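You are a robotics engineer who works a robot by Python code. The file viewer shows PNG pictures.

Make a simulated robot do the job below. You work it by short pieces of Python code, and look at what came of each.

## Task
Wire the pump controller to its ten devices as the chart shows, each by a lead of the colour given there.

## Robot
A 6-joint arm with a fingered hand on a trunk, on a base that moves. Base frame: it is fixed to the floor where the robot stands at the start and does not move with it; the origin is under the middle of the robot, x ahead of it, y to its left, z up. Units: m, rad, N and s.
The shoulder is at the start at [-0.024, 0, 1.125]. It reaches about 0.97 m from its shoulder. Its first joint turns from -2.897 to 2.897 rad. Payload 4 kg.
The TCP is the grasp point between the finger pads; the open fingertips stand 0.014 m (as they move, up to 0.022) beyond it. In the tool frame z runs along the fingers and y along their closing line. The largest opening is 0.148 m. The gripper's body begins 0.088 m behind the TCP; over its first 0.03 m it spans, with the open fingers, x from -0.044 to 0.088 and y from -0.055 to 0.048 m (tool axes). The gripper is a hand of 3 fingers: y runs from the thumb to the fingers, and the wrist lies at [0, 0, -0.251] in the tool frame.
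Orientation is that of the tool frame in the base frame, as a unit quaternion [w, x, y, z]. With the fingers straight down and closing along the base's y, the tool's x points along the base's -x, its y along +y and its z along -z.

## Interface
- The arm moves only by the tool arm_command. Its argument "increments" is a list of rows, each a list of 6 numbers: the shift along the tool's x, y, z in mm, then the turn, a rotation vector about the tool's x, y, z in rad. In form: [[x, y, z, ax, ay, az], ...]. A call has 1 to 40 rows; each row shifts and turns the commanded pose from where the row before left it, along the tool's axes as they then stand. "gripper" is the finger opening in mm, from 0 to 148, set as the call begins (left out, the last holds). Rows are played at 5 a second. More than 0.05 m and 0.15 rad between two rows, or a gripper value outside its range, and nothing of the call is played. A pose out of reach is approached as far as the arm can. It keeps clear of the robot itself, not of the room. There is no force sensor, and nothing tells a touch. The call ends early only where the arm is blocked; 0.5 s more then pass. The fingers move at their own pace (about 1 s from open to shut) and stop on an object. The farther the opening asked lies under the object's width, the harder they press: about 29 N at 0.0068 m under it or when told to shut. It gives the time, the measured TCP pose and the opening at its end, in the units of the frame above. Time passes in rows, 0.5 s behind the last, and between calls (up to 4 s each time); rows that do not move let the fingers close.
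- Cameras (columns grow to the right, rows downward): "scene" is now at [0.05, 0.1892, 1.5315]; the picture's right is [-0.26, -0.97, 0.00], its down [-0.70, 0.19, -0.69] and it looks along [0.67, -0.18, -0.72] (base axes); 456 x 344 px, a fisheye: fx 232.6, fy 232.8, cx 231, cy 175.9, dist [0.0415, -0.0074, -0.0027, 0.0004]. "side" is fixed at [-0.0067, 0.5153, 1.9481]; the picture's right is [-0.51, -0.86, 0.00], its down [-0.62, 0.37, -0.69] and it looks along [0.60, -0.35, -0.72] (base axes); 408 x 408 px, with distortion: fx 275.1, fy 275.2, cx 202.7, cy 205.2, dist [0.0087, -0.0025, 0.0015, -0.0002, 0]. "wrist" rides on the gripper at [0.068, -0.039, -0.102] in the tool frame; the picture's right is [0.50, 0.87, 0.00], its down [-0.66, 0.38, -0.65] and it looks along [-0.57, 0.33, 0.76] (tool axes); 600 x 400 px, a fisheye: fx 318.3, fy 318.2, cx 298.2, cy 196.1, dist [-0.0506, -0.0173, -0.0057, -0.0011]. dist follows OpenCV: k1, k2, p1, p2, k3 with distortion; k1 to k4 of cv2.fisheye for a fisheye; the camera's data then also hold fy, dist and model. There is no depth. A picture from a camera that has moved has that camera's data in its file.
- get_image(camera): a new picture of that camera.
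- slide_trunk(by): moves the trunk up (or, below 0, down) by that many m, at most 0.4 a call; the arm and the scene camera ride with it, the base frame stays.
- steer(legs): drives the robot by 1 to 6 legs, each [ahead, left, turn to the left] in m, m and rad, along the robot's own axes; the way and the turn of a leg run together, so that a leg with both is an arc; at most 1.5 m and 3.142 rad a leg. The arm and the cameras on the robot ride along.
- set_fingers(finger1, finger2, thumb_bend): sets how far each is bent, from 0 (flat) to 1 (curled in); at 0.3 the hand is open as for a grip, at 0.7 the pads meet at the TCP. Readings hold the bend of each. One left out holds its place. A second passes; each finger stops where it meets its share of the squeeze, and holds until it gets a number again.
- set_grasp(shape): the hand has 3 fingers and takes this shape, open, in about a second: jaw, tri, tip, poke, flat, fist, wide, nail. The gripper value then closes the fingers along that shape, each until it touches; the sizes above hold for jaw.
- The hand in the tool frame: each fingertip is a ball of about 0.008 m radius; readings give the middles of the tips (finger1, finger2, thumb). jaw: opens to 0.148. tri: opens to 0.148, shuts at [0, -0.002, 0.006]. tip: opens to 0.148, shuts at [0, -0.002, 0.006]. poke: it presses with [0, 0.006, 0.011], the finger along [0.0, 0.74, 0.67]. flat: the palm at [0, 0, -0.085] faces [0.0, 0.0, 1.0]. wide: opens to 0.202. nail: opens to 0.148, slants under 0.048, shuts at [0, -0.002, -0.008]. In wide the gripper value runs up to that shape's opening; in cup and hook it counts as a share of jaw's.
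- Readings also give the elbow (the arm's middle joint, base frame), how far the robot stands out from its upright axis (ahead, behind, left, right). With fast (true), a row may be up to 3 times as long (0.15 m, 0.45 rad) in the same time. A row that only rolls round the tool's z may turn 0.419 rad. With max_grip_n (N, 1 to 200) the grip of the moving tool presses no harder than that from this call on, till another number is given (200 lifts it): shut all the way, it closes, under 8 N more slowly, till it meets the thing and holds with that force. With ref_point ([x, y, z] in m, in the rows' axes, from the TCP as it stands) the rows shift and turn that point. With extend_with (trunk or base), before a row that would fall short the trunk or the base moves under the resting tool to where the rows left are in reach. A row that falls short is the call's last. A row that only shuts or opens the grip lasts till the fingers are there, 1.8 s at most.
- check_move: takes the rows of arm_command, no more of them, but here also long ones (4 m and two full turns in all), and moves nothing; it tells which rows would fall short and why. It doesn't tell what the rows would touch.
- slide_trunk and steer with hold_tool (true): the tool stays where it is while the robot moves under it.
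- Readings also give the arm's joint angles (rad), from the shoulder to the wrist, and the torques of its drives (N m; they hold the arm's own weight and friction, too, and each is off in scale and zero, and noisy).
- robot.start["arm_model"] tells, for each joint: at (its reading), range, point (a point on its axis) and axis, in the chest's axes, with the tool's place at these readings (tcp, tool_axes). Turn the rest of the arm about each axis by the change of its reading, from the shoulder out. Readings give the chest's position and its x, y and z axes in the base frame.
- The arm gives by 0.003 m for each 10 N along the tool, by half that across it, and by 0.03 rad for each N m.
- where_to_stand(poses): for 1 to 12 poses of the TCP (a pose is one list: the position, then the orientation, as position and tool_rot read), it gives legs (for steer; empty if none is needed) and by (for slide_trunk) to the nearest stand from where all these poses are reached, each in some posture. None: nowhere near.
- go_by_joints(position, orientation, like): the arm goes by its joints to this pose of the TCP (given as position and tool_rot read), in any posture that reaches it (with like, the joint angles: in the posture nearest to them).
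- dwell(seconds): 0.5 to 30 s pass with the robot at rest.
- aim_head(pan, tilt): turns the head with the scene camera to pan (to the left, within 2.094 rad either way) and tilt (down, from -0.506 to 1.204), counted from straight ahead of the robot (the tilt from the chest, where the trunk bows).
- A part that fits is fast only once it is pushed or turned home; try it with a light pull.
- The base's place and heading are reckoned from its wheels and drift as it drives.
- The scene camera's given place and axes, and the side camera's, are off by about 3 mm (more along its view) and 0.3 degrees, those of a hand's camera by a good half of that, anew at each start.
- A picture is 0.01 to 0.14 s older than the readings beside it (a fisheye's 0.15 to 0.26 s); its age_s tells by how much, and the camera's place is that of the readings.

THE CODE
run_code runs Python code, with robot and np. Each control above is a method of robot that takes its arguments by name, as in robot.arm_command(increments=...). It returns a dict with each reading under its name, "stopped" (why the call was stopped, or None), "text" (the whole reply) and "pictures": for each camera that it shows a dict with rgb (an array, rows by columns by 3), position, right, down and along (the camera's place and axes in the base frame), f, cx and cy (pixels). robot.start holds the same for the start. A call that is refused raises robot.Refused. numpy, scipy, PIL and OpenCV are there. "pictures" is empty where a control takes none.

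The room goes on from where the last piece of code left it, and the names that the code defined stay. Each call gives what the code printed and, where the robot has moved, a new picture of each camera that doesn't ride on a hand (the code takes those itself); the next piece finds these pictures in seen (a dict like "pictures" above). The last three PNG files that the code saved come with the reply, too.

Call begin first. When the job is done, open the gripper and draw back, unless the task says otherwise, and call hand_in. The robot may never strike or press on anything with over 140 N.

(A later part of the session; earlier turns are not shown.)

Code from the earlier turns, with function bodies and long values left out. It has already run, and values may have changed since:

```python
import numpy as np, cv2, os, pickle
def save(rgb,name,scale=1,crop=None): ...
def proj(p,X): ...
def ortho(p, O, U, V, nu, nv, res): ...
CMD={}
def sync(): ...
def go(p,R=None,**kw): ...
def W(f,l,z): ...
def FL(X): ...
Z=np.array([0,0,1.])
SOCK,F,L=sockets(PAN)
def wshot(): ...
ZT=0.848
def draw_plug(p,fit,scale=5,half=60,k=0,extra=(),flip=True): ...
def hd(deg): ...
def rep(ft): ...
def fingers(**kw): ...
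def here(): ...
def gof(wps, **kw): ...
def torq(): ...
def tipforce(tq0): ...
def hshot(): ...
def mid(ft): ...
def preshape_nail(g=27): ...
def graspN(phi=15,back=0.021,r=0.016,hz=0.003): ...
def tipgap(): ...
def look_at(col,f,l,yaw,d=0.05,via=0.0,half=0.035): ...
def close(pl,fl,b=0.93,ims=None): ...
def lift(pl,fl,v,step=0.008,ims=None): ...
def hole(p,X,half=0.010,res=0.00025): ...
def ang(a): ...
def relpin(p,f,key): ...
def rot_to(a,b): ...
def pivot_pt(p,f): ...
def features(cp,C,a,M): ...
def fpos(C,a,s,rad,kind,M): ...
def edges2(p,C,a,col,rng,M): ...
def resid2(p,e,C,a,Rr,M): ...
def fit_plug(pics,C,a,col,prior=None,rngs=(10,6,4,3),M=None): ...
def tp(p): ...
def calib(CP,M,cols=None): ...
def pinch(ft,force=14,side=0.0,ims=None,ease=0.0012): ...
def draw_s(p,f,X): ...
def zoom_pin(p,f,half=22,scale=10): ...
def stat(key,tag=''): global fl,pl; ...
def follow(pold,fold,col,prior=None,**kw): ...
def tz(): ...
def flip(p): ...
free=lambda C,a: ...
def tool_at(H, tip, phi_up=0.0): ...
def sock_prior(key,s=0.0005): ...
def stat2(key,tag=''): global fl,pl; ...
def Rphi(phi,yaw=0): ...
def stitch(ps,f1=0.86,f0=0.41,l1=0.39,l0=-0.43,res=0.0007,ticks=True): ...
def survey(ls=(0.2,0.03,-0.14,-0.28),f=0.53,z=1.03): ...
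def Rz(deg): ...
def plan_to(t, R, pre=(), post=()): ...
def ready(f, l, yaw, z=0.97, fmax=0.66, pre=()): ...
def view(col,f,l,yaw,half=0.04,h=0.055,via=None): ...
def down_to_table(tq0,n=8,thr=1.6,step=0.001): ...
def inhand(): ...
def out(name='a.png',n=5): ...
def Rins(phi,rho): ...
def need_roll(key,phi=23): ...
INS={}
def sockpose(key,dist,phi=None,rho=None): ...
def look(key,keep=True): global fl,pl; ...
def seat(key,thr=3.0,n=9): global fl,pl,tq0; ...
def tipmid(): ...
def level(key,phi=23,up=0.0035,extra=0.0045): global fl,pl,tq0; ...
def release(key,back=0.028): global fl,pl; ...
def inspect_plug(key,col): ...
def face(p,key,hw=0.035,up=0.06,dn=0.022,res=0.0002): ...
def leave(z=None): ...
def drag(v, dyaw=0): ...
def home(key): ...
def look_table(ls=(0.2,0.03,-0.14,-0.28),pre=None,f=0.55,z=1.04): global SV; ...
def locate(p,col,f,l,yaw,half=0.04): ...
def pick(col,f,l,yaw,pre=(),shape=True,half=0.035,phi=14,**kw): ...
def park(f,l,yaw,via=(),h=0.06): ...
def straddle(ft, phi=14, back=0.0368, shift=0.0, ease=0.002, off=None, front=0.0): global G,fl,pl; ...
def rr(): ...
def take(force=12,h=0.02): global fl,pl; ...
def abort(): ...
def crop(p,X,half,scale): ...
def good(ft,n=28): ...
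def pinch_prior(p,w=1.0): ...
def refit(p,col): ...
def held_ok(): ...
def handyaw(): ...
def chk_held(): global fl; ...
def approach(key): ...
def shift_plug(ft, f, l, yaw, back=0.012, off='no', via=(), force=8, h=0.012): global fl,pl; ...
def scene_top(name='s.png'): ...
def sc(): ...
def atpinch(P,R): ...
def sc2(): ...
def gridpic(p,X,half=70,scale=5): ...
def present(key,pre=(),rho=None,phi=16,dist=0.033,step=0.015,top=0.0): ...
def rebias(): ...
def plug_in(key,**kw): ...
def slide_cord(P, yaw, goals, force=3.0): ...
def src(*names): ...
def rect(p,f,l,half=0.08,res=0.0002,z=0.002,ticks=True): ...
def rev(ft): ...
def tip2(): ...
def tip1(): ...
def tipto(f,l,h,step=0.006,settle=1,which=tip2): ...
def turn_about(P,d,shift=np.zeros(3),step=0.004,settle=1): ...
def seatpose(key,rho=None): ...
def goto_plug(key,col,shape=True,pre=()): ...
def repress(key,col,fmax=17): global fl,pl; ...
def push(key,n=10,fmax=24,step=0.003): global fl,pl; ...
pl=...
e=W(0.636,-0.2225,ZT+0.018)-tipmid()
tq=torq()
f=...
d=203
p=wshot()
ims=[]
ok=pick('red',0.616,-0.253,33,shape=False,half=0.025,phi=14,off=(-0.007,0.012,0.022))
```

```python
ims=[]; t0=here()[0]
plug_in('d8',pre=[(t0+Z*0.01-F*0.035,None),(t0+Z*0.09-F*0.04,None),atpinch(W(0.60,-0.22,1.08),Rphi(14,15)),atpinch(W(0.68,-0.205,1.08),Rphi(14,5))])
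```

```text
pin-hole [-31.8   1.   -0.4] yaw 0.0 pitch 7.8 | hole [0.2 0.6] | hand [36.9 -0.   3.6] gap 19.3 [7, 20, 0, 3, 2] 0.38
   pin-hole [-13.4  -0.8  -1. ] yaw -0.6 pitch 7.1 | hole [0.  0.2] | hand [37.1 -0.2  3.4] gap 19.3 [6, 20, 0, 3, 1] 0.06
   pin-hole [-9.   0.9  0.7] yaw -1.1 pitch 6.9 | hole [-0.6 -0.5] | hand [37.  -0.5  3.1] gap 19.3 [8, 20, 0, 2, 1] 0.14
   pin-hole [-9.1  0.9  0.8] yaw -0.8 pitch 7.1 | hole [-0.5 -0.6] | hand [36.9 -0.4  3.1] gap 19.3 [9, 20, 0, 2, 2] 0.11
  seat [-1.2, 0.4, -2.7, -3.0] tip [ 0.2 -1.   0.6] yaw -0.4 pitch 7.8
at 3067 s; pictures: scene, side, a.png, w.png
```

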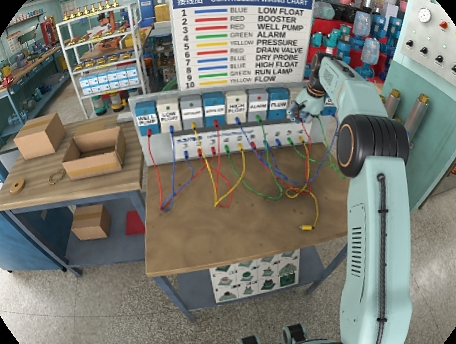

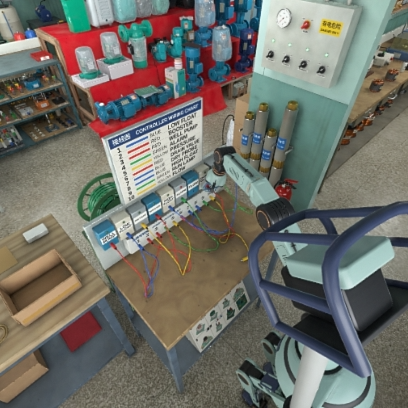

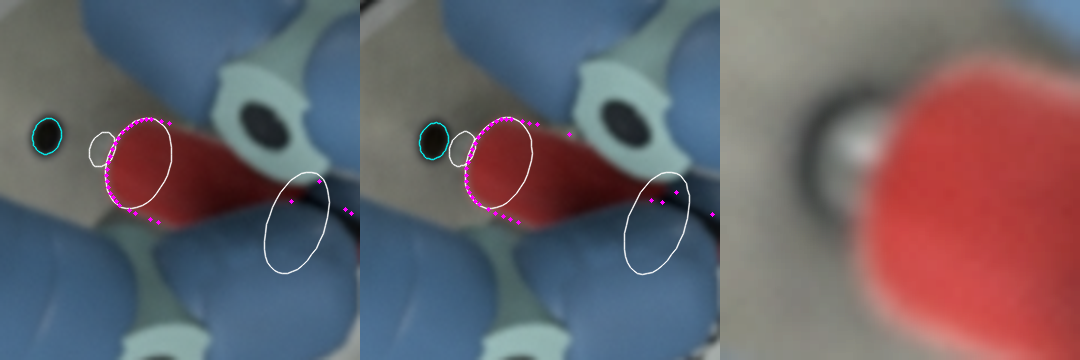

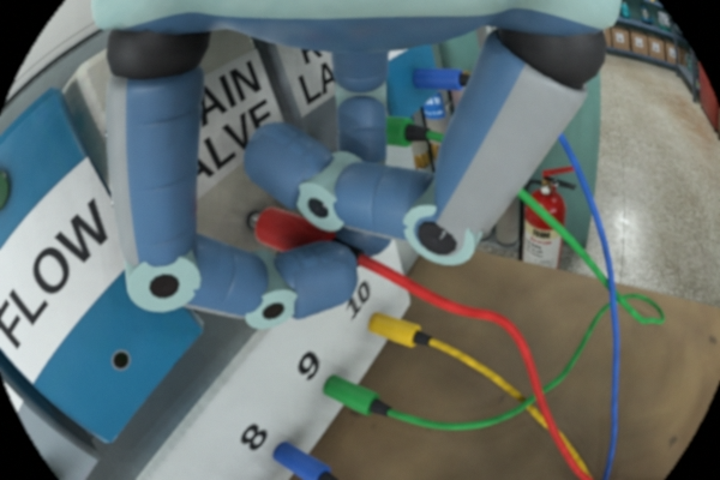

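```python
ims=[]; p=home('d8'); out()
if p is not pl: look_table(ls=(-0.08,-0.2,-0.3),f=0.53,z=1.03)
```

```text
level F [-10.9   0.    1.8] gap 19.3 tips [-41.5  -0.2   3.1] front [-6.6  0.5 -0. ] yaw -1.9 pitch -3.1 back 34.9 off [-1.8  1.3] [10, 14, 0, 3, 3]
   push F -5.9 0.6 0.3 tips [-40.2  -0.6   4.3] front -3.8 yaw -1.6 pitch -2.0 gap 20.9 28
   push F -5.7 0.1 -0.1 tips [-37.   -0.3   4. ] front -1.1 yaw -0.5 pitch -1.7 gap 20.9 29
   push F -7.8 0.6 0.1 tips [-34.6  -0.2   3.1] front 0.4 yaw -2.0 pitch -1.3 gap 20.9 30
   push F -9.7 -0.2 -0.2 tips [-34.3   0.2   2.6] front 2.1 yaw -5.3 pitch -5.7 gap 20.6 26
   push F -10.7 -0.1 -0.7 tips [-34.2  -0.3   2.9] front 1.2 yaw -1.5 pitch -1.0 gap 19.9 27
  pull [(1.6, -42.3), (-1.3, -48.4), (-1.5, -52.3)] front 0.4 yaw 1.7 pitch -5.3 [13, 11, 0, 7, 4]
  seated d8 front -0.9 yaw -1.4 pitch -0.5 [32, 15, 6, 14, 9] 0.20
at 3091 s; pictures: scene, side, a.png, top.png
```

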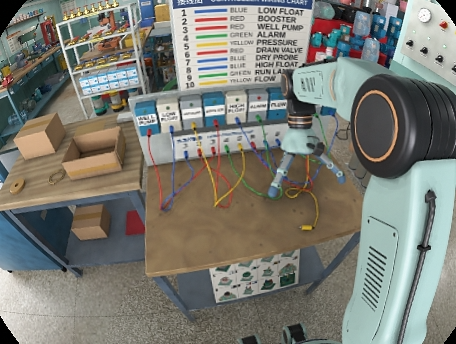

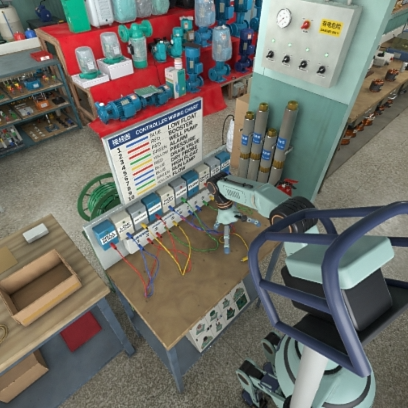

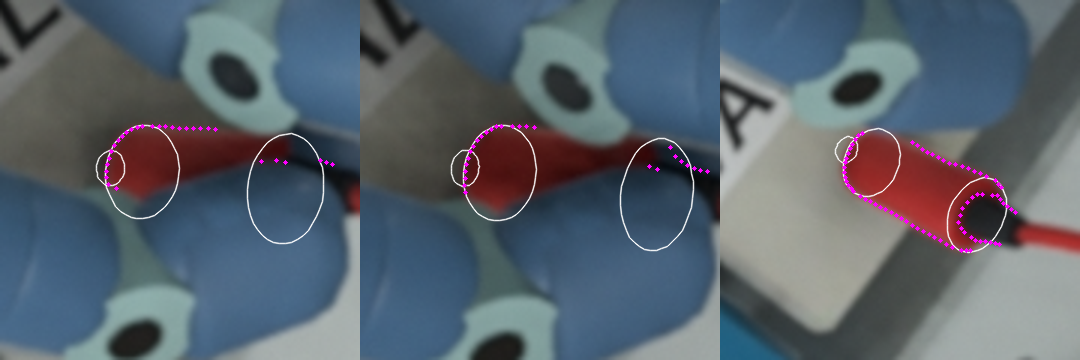

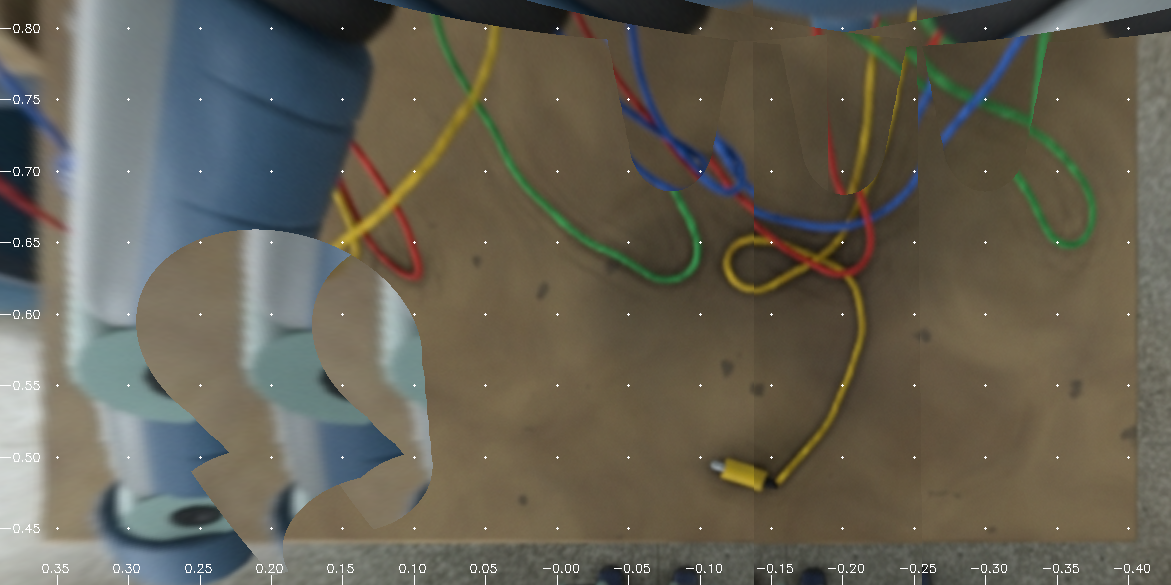

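```python
ims=[]
gof(plan_to(W(0.50,-0.13,0.97),Rphi(12,73))); preshape_nail(27)
p,ft=view('yellow',0.492,-0.131,73,0.02)
p,ft=shift_plug(ft,0.515,-0.04,105,back=0.014,off=(-0.005,0.012,0.024),via=[(0.50,-0.10,105)],h=0.012)
out()
if p is not None: save(flip(p),'w.png',1.3)
```

```text
([(21.3, -7.0), (21.8, -8.0), (-25.2, -37.3)], [0.68, 0.68, 0.99])
  plug mid [ 0.4896 -0.1304  0.8548] yaw 72.7 pitch -1.2 n 79 [36, 20, 8, 6, 9] med 0.09 []
  plug mid [ 0.4897 -0.1297  0.8548] yaw 72.6 pitch -0.6 n 81 [36, 20, 8, 8, 9] med 0.18 []
  down [ 9.1 10.4] 1.8 [12.1 12. ] hand [ 8.4 -1.8  4.1] [27, 14, 8, 4, 9]
  body [(14.6, -8.5), (14.4, -7.7)] gap 25.1 [12.6 11.9]
  carried gap 25.1
  plug mid [ 0.4982 -0.0486  0.855 ] yaw 114.6 pitch 0.4 n 67 [30, 20, 4, 5, 8] med 0.13 []
at 3121 s; pictures: scene, side, a.png, w.png
```

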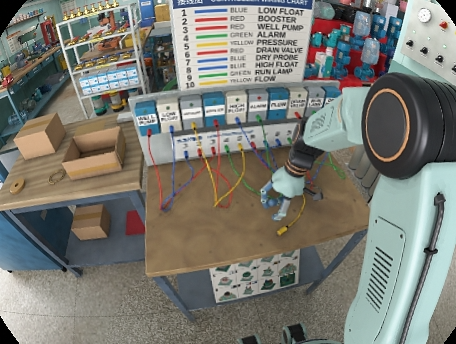

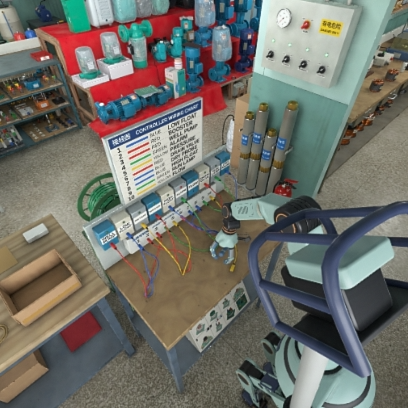

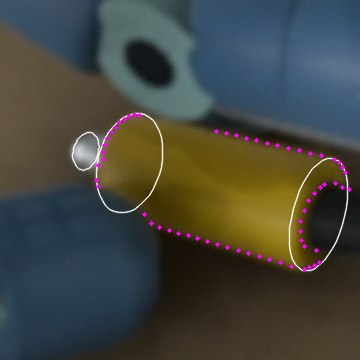

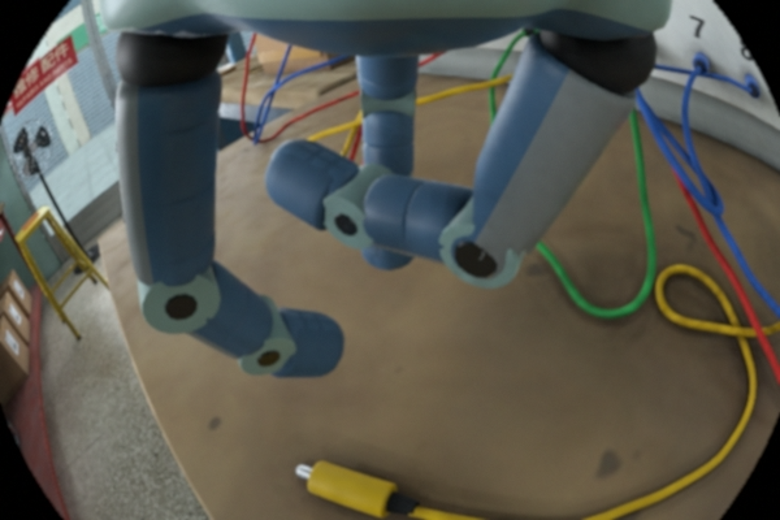

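```python
ims=[]
go(CMD['p']+Z*0.025,settle=0); preshape_nail(24)
ok=pick('yellow',*mid(ft),shape=False,half=0.03,phi=14); print(ok, handyaw())
out(); save(flip(pl),'w.png',1.2)
```

```text
([(19.7, -7.6), (19.2, -7.6), (-26.4, -38.0)], [0.69, 0.69, 1.0])
  plug mid [ 0.4982 -0.0486  0.855 ] yaw 114.6 pitch 0.0 n 0 [0, 0, 0, 0, 0] med 9.00 []
Traceback (most recent call last):
  File "code256", line 3, in <module>
    ok=pick('yellow',*mid(ft),shape=False,half=0.03,phi=14); print(ok, handyaw())
RuntimeError: poor fit 0 9.00
at 3135 s; pictures: scene, side
```

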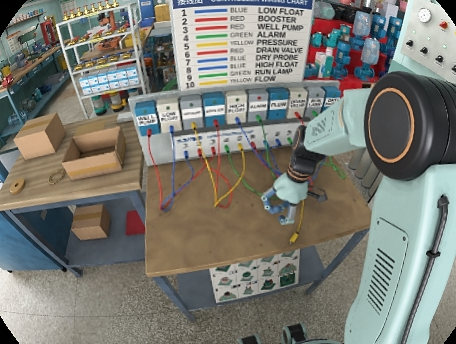

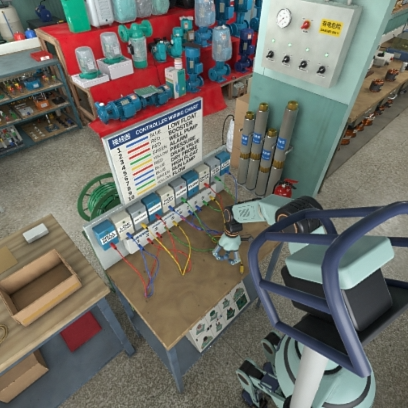

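```python
R=CMD['R']; gof([(W(0.465,-0.10,ZT+0.075)-R[:,0]*0.028,R)],settle=2); p=wshot()
save(rect(p,0.49,-0.11,z=0.006),'r.png'); ft=locate(p,'yellow',0.465,-0.10,125,0.04); rep(ft); save(flip(p),'w.png',1.3)
```

```text
plug mid [ 0.4641 -0.0749  0.8548] yaw 129.0 pitch 0.5 n 87 [36, 20, 8, 14, 9] med 0.18 []
at 3136 s; pictures: scene, side, r.png, w.png
```

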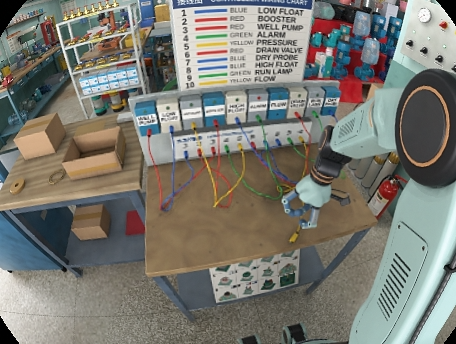

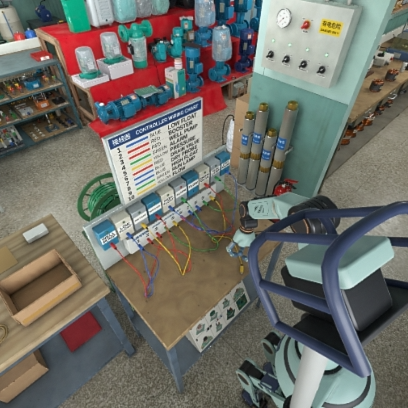

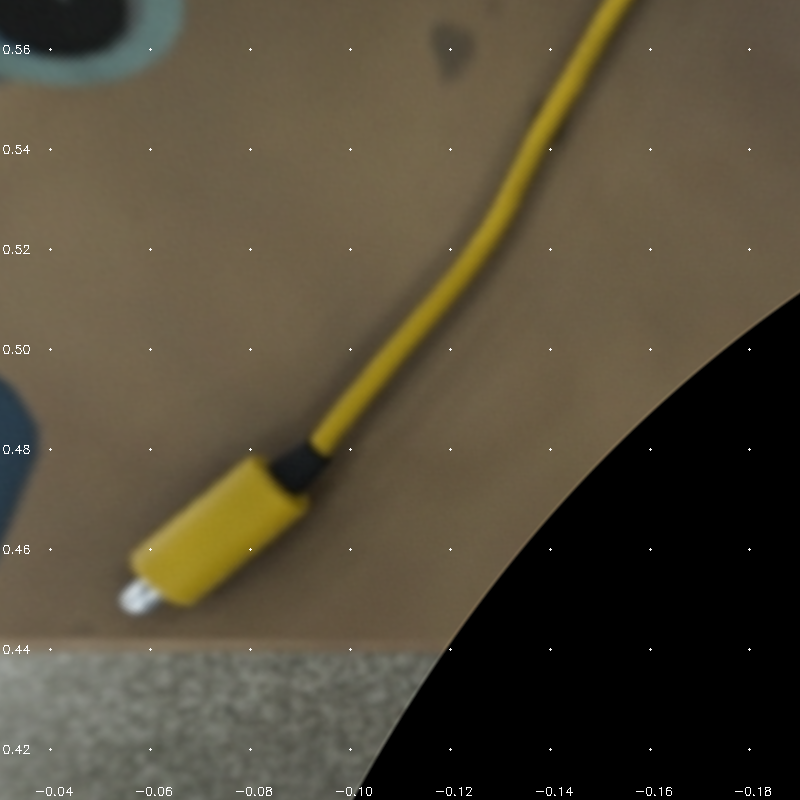

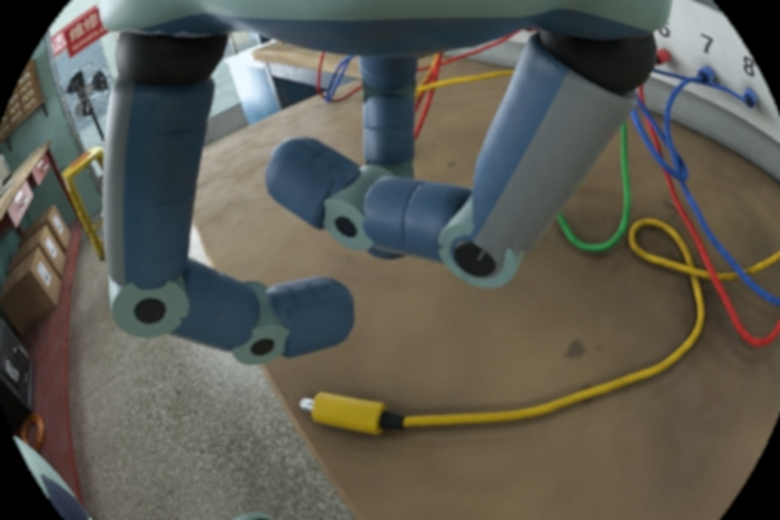

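```python
ims=[]; f0_=ft
p,ft=view('yellow',*mid(ft),0.02); print('moved',np.linalg.norm(ft['C']-f0_['C']))
good(ft,35); h=straddle(ft,phi=14,off=(-0.007,0.012,0.022))
ok=take() if h<11.7 else False
print(h,ok,handyaw()); out(); save(flip(pl),'w.png',1.2)
```

```text
plug mid [ 0.4633 -0.0752  0.8547] yaw 129.4 pitch 0.4 n 89 [36, 20, 10, 14, 9] med 0.16 []
moved 0.0009953612291573265
  plug mid [ 0.4641 -0.0753  0.855 ] yaw 127.5 pitch 0.8 n 48 [11, 10, 8, 10, 9] med 0.21 []
  down [ 9.7 10.2] 2.4 [10.3 10.8] hand [32.3 -0.1  3.6] [8, 18, 5, 5, 7]
  light [(10.7, -12.9), (10.9, -13.2)] gap 19.7 [14.5 13.3] [8.9 9. ]
  tight [(10.4, -11.1), (9.2, -11.1)] gap 17.7 [9.3 9.3]
  up gap 17.8 yaw 128.4 pitch 4.8 [ 0.4553 -0.0653  0.8764] hand [37.6  0.   2.3] [11, 20, 0, 3, 2] 0.47
9.95 True -0.8201187665421606
at 3157 s; pictures: scene, side, a.png, w.png
```

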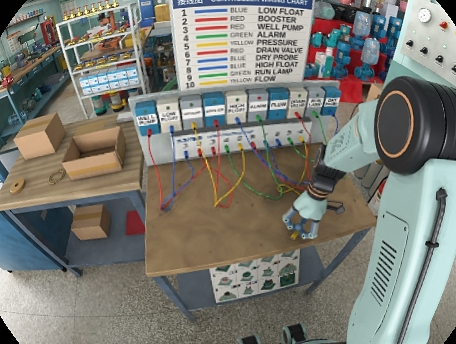

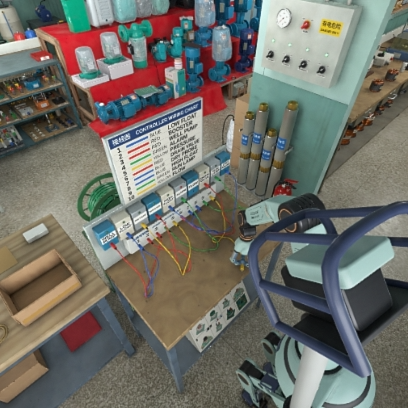

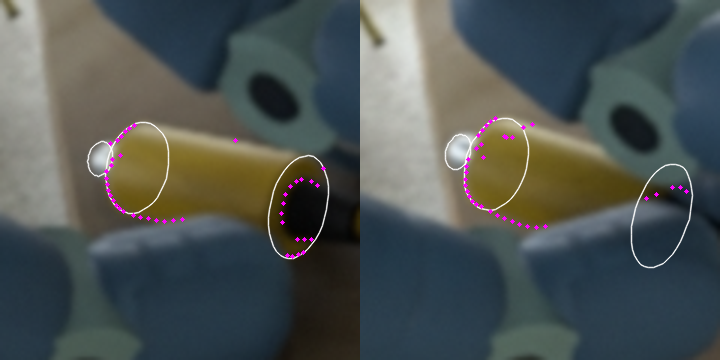

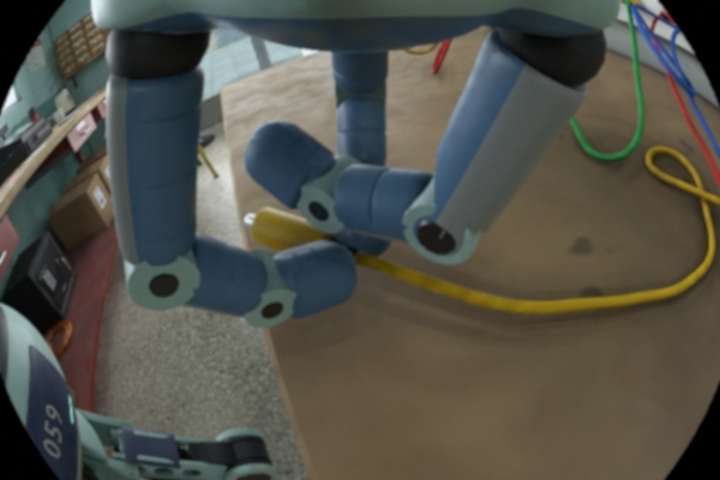

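```python
ims=[]; t0=here()[0]
plug_in('d7',pre=[(t0+Z*0.05+F*0.02,None),atpinch(W(0.50,-0.11,1.02),Rphi(14,85)),atpinch(W(0.56,-0.125,1.08),Rphi(14,40)),atpinch(W(0.68,-0.13,1.08),Rphi(14,5))])
```

```text
pin-hole [-33.1  -0.2   4.6] yaw -0.2 pitch 14.9 | hole [1.1 0.3] | hand [37.   0.2  3.7] gap 19.5 [9, 14, 0, 1, 3] 0.18
   pin-hole [-13.9  -1.1   1. ] yaw 0.7 pitch 14.7 | hole [-0.2  0.4] | hand [36.5  0.2  2.7] gap 19.5 [0, 15, 0, 1, 1] 0.18
Traceback (most recent call last):
  File "code259", line 2, in <module>
    plug_in('d7',pre=[(t0+Z*0.05+F*0.02,None),atpinch(W(0.50,-0.11,1.02),Rphi(14,85)),atpinch(W(0.56,-0.125,1.08),Rphi(14,40)),atpinch(W(0.68,-0.13,1.08),Rphi(14,5))])
    ~~~~~~~^^^^^^^^^^^^^^^^^^^^^^^^^^^^^^^^^^^^^^^^^^^^^^^^^^^^^^^^^^^^^^^^^^^^^^^^^^^^^^^^^^^^^^^^^^^^^^^^^^^^^^^^^^^^^^^^^^^^^^^^^^^^^^^^^^^^^^^^^^^^^^^^^^^^^^^^^^^^
RuntimeError: plug not seen in the hand
at 3166 s; pictures: scene, side, a.png, w.png
```

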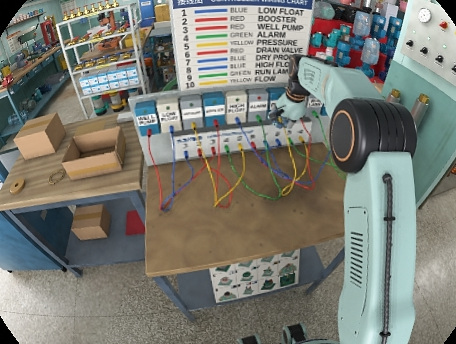

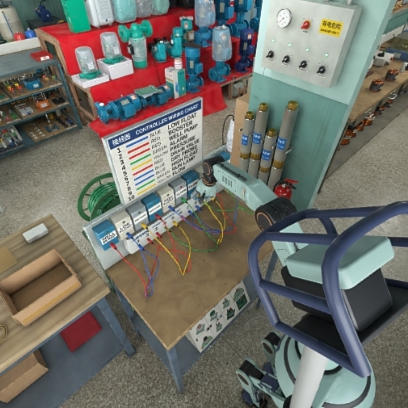

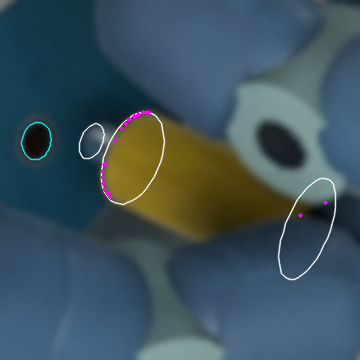

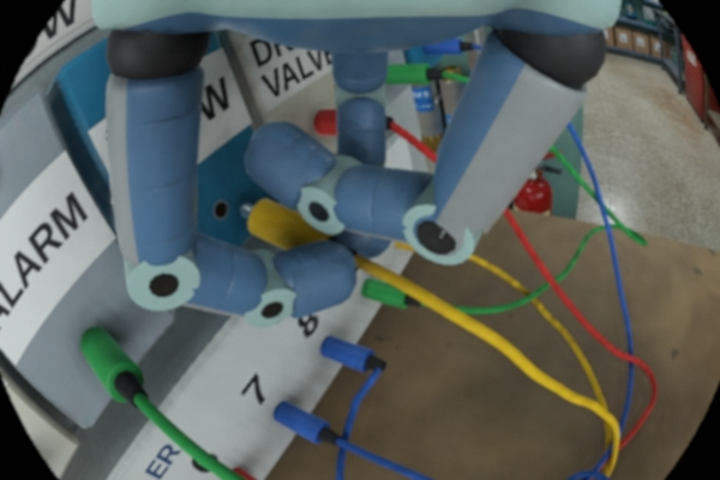

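```python
import re
t=open('lib14.py').read(); m=list(re.finditer(r'^def edges2\(.*?(?=^\S)',t+'\nX',re.S|re.M))[-1].group(0)
edges2_old=edges2
exec(m.replace('<r+0.008)','<r+NEARM[0])')); NEARM=[0.003]
ims=[]; pl=hshot(); fl=refit(pl,'yellow'); print((np.array(inhand())*1000).round(1),handyaw(),fl['kinds'],fl['med']); ims.append(draw_plug(pl,fl,3))
try: rebias(); approach('d7'); seat('d7')
finally: out(); save(flip(pl),'w.png',1.2)
```

```text
[36.4  0.4  2.7] -1.9294305274149084 [5, 16, 0, 1, 1] 0.19069825873170013
   pin-hole [-13.8  -1.1   0.8] yaw 0.8 pitch 14.7 | hole [-0.2  0.4] | hand [36.6  0.3  2.8] gap 19.5 [6, 17, 0, 1, 1] 0.22
   pin-hole [-13.1  -0.4   0.9] yaw -1.7 pitch 15.9 | hole [-0.6 -0.4] | hand [37.  -0.1  4.1] gap 19.5 [6, 16, 0, 1, 3] 0.09
   pin-hole [-9.3 -0.6 -1.3] yaw -1.3 pitch 16.2 | hole [0.3 0.4] | hand [36.9 -0.   4. ] gap 19.5 [5, 17, 0, 1, 3] 0.09
   pin-hole [-9.2 -0.7 -1.3] yaw -1.4 pitch 16.2 | hole [0.3 0.4] | hand [36.9 -0.1  4.1] gap 19.5 [5, 17, 0, 1, 3] 0.11
  seat [0.2, -1.9, -2.4, -2.9, -4.1] tip [ 0.9 -0.  -0. ] yaw -2.4 pitch 16.1
at 3172 s; pictures: scene, side, a.png, w.png
```

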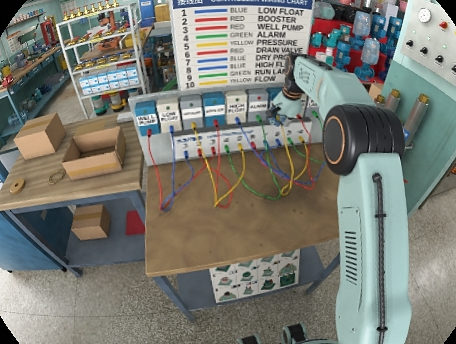

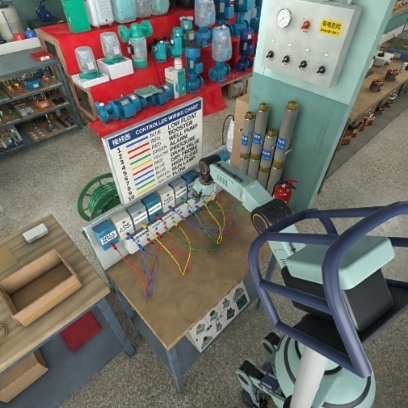

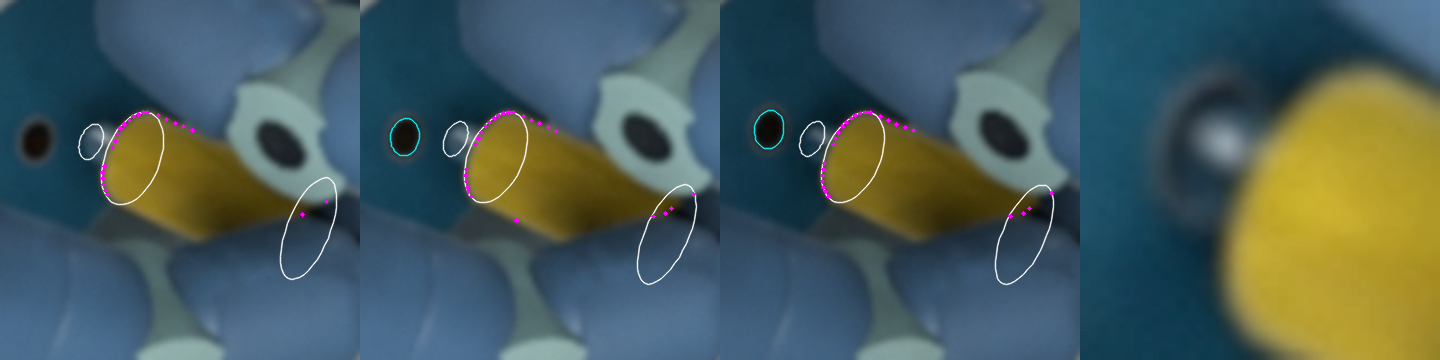

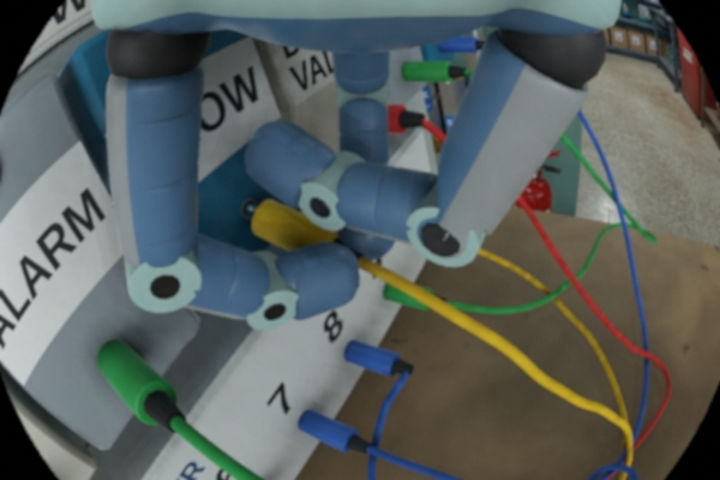

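```python
ims=[]; key='d7'; level(key); u=INS['u']; tq=torq(); f0=4.0
for i in range(9):
    e=FL(tipmid()-SOCK[key]-u*0.0027); go(CMD['p']+F*0.003-(L*e[1]+Z*e[2])*0.3,step=0.004,settle=1)
    pl=hshot(); fl=fit_plug(pl,fl['C']+F*0.0005,F,'yellow',prior=sock_prior(key)); f=tipforce(tq)
    x=(tipmid()-SOCK[key])@F
    print('   push F %.1f %.1f %.1f'%(f[0]-f0,f[1],f[2]),'tips',(FL(tipmid()-SOCK[key])*1000).round(1),'front %.1f'%((fl['C']-SOCK[key])@F*1000),'gap %.1f'%(tipgap()*1000),fl['n'])
    if (x>-0.0355 and f0-f[0]>13) or f0-f[0]>21 or x>-0.0325: break
ims.append(draw_plug(pl,fl,3))
if x>-0.0362: p=release(key)
out()
```

```text
level F [-9.8  0.9  0.8] gap 20.5 tips [-41.   -0.1   2.3] front [-4.5  0.3 -0. ] yaw -2.1 pitch 0.2 back 36.5 off [-1.7  2.5] [14, 13, 0, 2, 2]
   push F -6.3 0.5 -0.6 tips [-40.1  -0.9   0.8] front -4.4 gap 19.3 32
   push F -7.6 -0.0 0.8 tips [-37.   -0.1   2.7] front -1.0 gap 18.4 30
   push F -8.2 0.3 0.0 tips [-35.   -1.    3.4] front 0.6 gap 18.5 26
   push F -9.6 -0.2 0.6 tips [-34.7   0.1   2.2] front 1.1 gap 20.6 29
   push F -14.1 -0.2 -0.9 tips [-33.9  -0.4   2.7] front 0.8 gap 19.3 28
  pull [(-0.4, -43.0), (-1.9, -46.8), (-1.7, -51.5)] front -0.8 yaw 0.8 pitch 1.8 [17, 10, 0, 1, 4]
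  seated d7 front -0.6 yaw -0.5 pitch 1.9 [36, 20, 8, 14, 9] 0.18
at 3185 s; pictures: scene, side, a.png
```

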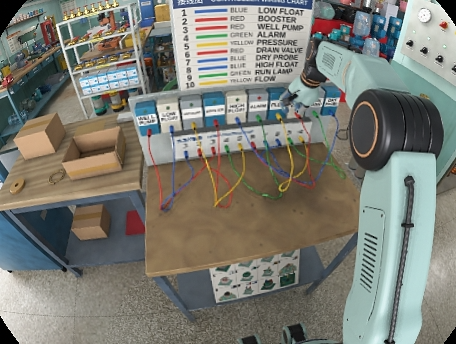

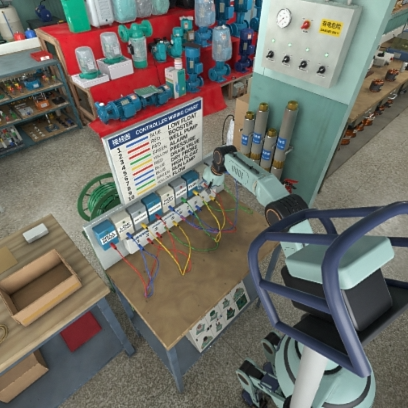

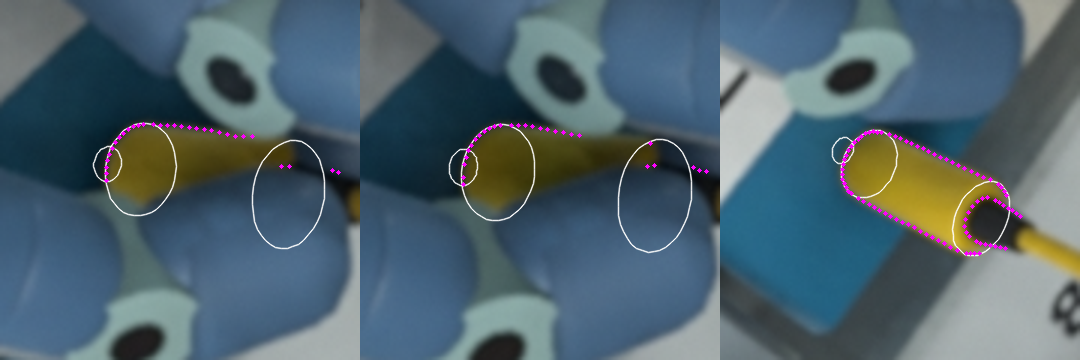

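```python
NEARM[0]=0.008
COL={'c1':'blue','c2':'red','c3':'red','c4':'green','c5':'yellow','c6':'red','c7':'blue','c8':'blue','c9':'green','c10':'yellow',
     'd2':'blue','d4':'red','d1':'red','d6':'green','d3':'yellow','d8':'red','d10':'blue','d5':'blue','d9':'green','d7':'yellow'}
ims=[]; PIC={}
for k in ('d8','d9','d10'):
    print(k,need_roll(k)); PIC[k]=goto_plug(k,COL[k],shape=False)
go(CMD['p']-F*0.05+Z*0.02,settle=0)
for k in ('d7','d6','d5','d4','d3','d2','d1'):
    PIC[k]=goto_plug(k,COL[k],shape=False)
out()
```

```text
d8 -0.0
  seated d8 front -0.1 yaw -1.2 pitch -0.2 [32, 16, 7, 14, 9] 0.22
d9 -15.0
  seated d9 front 0.2 yaw -2.5 pitch -0.3 [34, 14, 2, 14, 9] 0.20
d10 -30.0
  seated d10 front -0.3 yaw -3.0 pitch -1.1 [36, 15, 8, 13, 9] 0.20
  seated d7 front 0.2 yaw -0.4 pitch 2.3 [36, 20, 7, 14, 9] 0.17
  seated d6 front -1.7 yaw -1.8 pitch -3.7 [31, 12, 6, 14, 9] 0.18
  seated d5 front -0.3 yaw -1.3 pitch -1.0 [36, 20, 6, 14, 9] 0.22
  seated d4 front -0.2 yaw -0.1 pitch -0.3 [33, 15, 7, 14, 9] 0.21
  seated d3 front -0.1 yaw 1.0 pitch -0.9 [33, 16, 7, 14, 9] 0.14
  seated d2 front 0.1 yaw 2.5 pitch -0.2 [35, 17, 6, 14, 9] 0.27
  seated d1 front 0.3 yaw 0.6 pitch 0.4 [34, 16, 5, 14, 9] 0.22
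at 3208 s; pictures: scene, side, a.png
```

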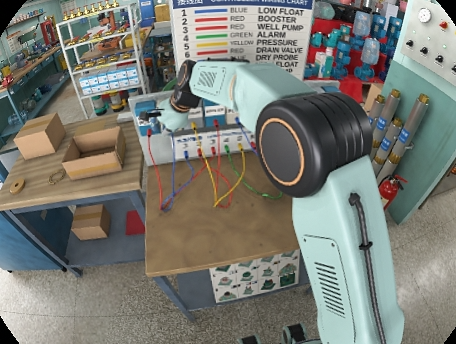

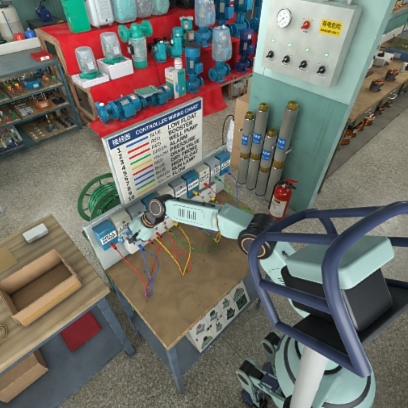

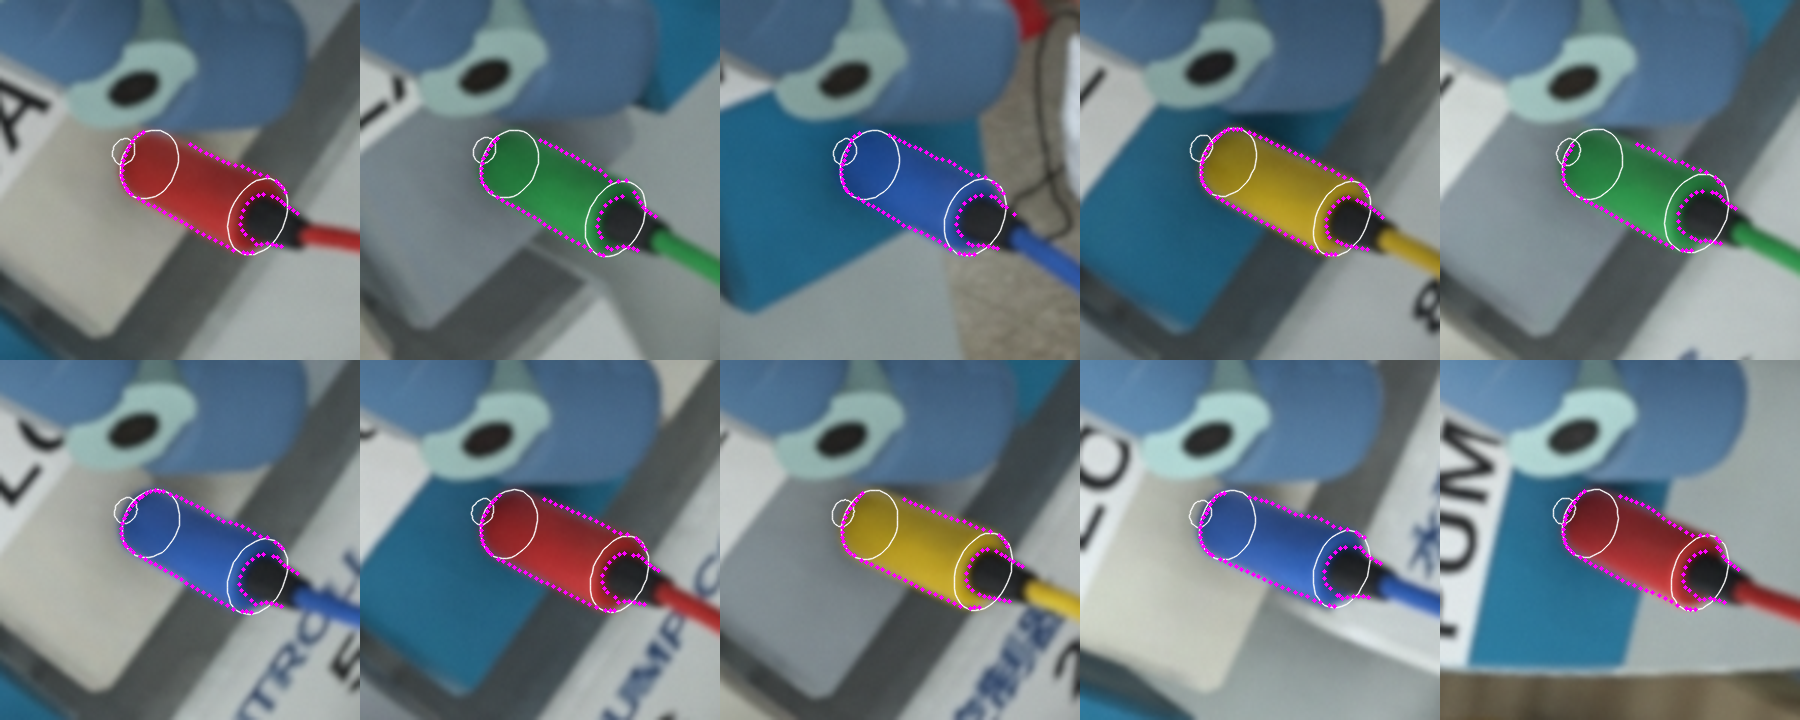

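```python
ims=[]
def meas(k,pics):
    o=[]; best=None
    for n,p in pics.items():
        uv=proj(p,(SOCK[k]-F*0.015)[None])[0]
        if not(20<uv[0]<580 and 20<uv[1]<380): continue
        try: f=fit_plug(p,SOCK[k],F,COL[k],prior=sock_prior(k,0.0007),rngs=(5,4,3))
        except Exception as e: continue
        if f['n']>=35:
            o.append((n,round(float((f['C']-SOCK[k])@F*1000),1),f['n']))
            if best is None or f['n']>best[1]['n']: best=(p,f)
    print(k,o); return best
for k in ['d6','d5','d7','d9']: meas(k,PIC)
for k in ['c%d'%i for i in range(1,11)]:
    b=meas(k,PIC)
    if b: ims.append(draw_plug(b[0],b[1],5,36))
out()
```

```text
d6 [('d6', -1.7, 72), ('d5', -0.6, 35)]
d5 [('d5', -0.3, 85), ('d4', -1.3, 65), ('d2', -2.9, 84)]
d7 [('d7', 0.2, 86), ('d6', -0.0, 56)]
d9 [('d8', 0.1, 43), ('d9', 0.2, 73), ('d10', 1.2, 75)]
c1 [('d2', -3.1, 87)]
c2 [('d3', -2.4, 85), ('d2', -2.0, 86)]
c3 [('d3', -2.4, 87)]
c4 [('d4', -4.8, 77), ('d3', 1.1, 64), ('d1', -4.3, 38)]
c5 [('d5', -1.5, 86), ('d4', -1.5, 86), ('d3', -2.4, 44), ('d1', -2.9, 61)]
c6 [('d5', -1.7, 87), ('d4', -2.2, 86), ('d3', 1.0, 44)]
c7 [('d6', -4.3, 77), ('d5', -3.4, 86)]
c8 [('d7', -2.5, 83), ('d6', -3.7, 84)]
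c9 [('d7', -3.6, 87), ('d6', 1.1, 61), ('d5', 1.4, 41)]
c10 [('d8', -1.1, 69), ('d7', -1.5, 86), ('d6', 1.2, 44)]
at 3208 s; pictures: a.png
```

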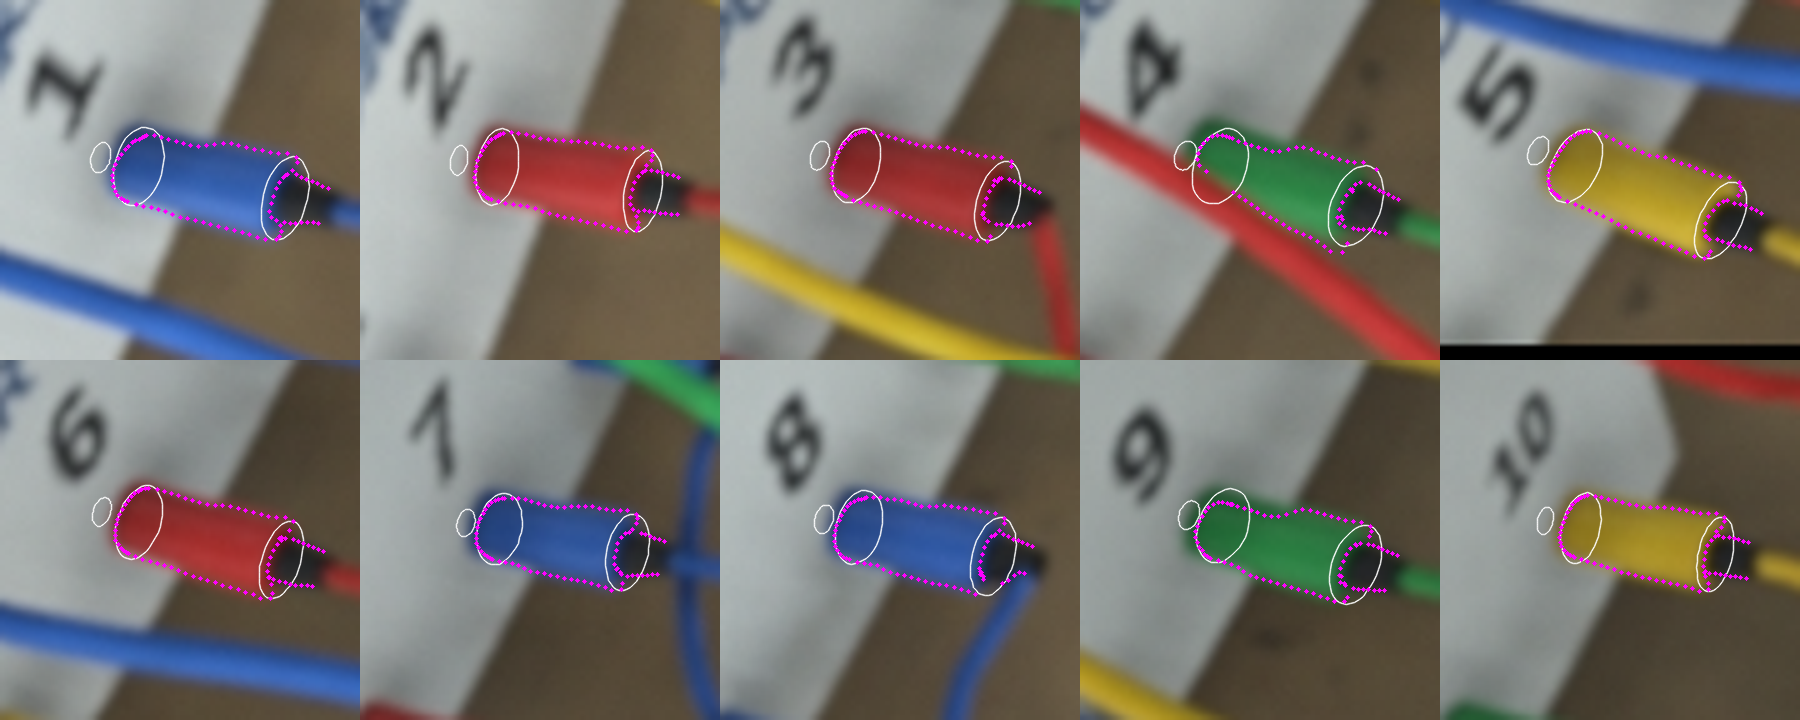

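```python
ims=[]
go(CMD['p']-F*0.06+Z*0.01,settle=0)
p=goto_plug('d6','green',shape=True,pre=[(W(0.66,0.15,1.12),Rphi(14,0))]); p=repress('d6','green'); out()
```

```text
([(19.4, -7.7), (20.1, -8.2), (-26.0, -37.0)], [0.69, 0.69, 1.0])
  seated d6 front -0.8 yaw -1.5 pitch -3.6 [35, 16, 6, 14, 9] 0.20
  light [(11.4, -11.4), (11.1, -10.9)] gap 19.5 [-40.   -0.3   4.6]
   F [-1.3  0.6 -1.4] tips [-40.4  -1.3   3.7] gap 17.2
   F [-5.  -0.6 -1.2] tips [-39.7  -0.2   3. ] gap 18.7
   F [-6.5 -1.  -1. ] tips [-38.4  -0.2   2.9] gap 17.6
   F [-5.  -0.6 -1. ] tips [-36.6   0.6   3.1] gap 17.3
   F [-7.4  0.6 -0.8] tips [-35.8   0.4   2.6] gap 18.5
   F [-11.    0.   -0.6] tips [-35.2   0.4   2.1] gap 19.1
   F [-11.7  -0.1  -0.7] tips [-35.4  -0.2   2.5] gap 18.9
   F [-10.8  -0.5  -2.1] tips [-34.8   0.    3.9] gap 18.6
   F [-14.5   0.1  -1.3] tips [-34.5  -0.    4.2] gap 17.7
  pull [(1.4, -41.7), (0.2, -45.7), (-1.0, -48.2)] front -4.8 yaw 0.2 pitch -0.0 [9, 0, 0, 0, 1]
  seated d6 front -0.9 yaw -0.3 pitch -2.5 [33, 16, 4, 14, 9] 0.21
at 3241 s; pictures: scene, side, a.png
```

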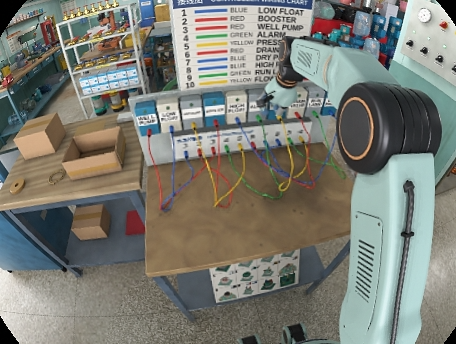

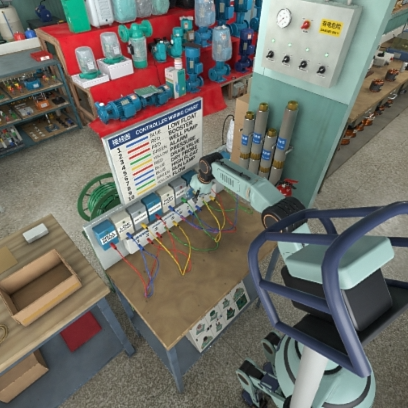

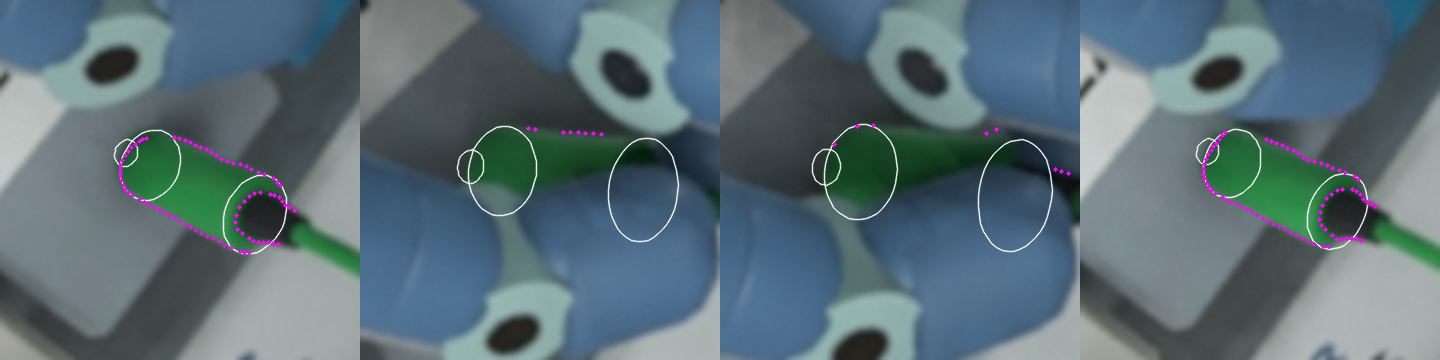

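```python
best={'c1':'d2','c2':'d3','c3':'d3','c4':'d4','c5':'d5','c6':'d5','c7':'d6','c8':'d7','c9':'d7','c10':'d8'}
rows=[]; res=0.0002
for k,n in best.items():
    p=PIC[n]; im=ortho(p,SOCK[k]+F*0.012+L*0.016,-L,-F,int(0.032/res),int(0.064/res),res).copy()
    g=im.astype(np.float32); V=g.max(2); dark=(V<70)&((V-g.min(2))<22); dark[:150]=False; dark[:,:50]=False; dark[:,110:]=False
    prof=V[:,72:88].mean(1); seg=prof[170:235]; hi=prof[150:175].mean(); lo=seg.min(); j=170+np.argmax(seg<(hi+lo)/2)
    print(k,n,'sleeve starts at %.1f mm'%(12-j*res*1000),'cam',FL(p['position']-SOCK[k]).round(3))
    for d in (0,0.030,0.039): y=int((0.012+d)/res); cv2.line(im,(0,y),(25,y),(255,255,255),1)
    rows.append(im)
save(np.hstack(rows),'a.png')
```

```text
c1 d2 sleeve starts at -29.2 mm cam [-0.134  0.038  0.239]
c2 d3 sleeve starts at -28.8 mm cam [-0.132  0.046  0.235]
c3 d3 sleeve starts at -28.6 mm cam [-0.132  0.096  0.235]
c4 d4 sleeve starts at -28.8 mm cam [-0.134  0.073  0.236]
c5 d5 sleeve starts at -28.4 mm cam [-0.135  0.046  0.236]
c6 d5 sleeve starts at -28.6 mm cam [-0.135  0.096  0.236]
c7 d6 sleeve starts at -28.4 mm cam [-0.134  0.074  0.233]
c8 d7 sleeve starts at -28.0 mm cam [-0.133  0.049  0.236]
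c9 d7 sleeve starts at -28.0 mm cam [-0.133  0.099  0.236]
c10 d8 sleeve starts at -28.8 mm cam [-0.135  0.077  0.234]
at 3241 s; pictures: a.png
```

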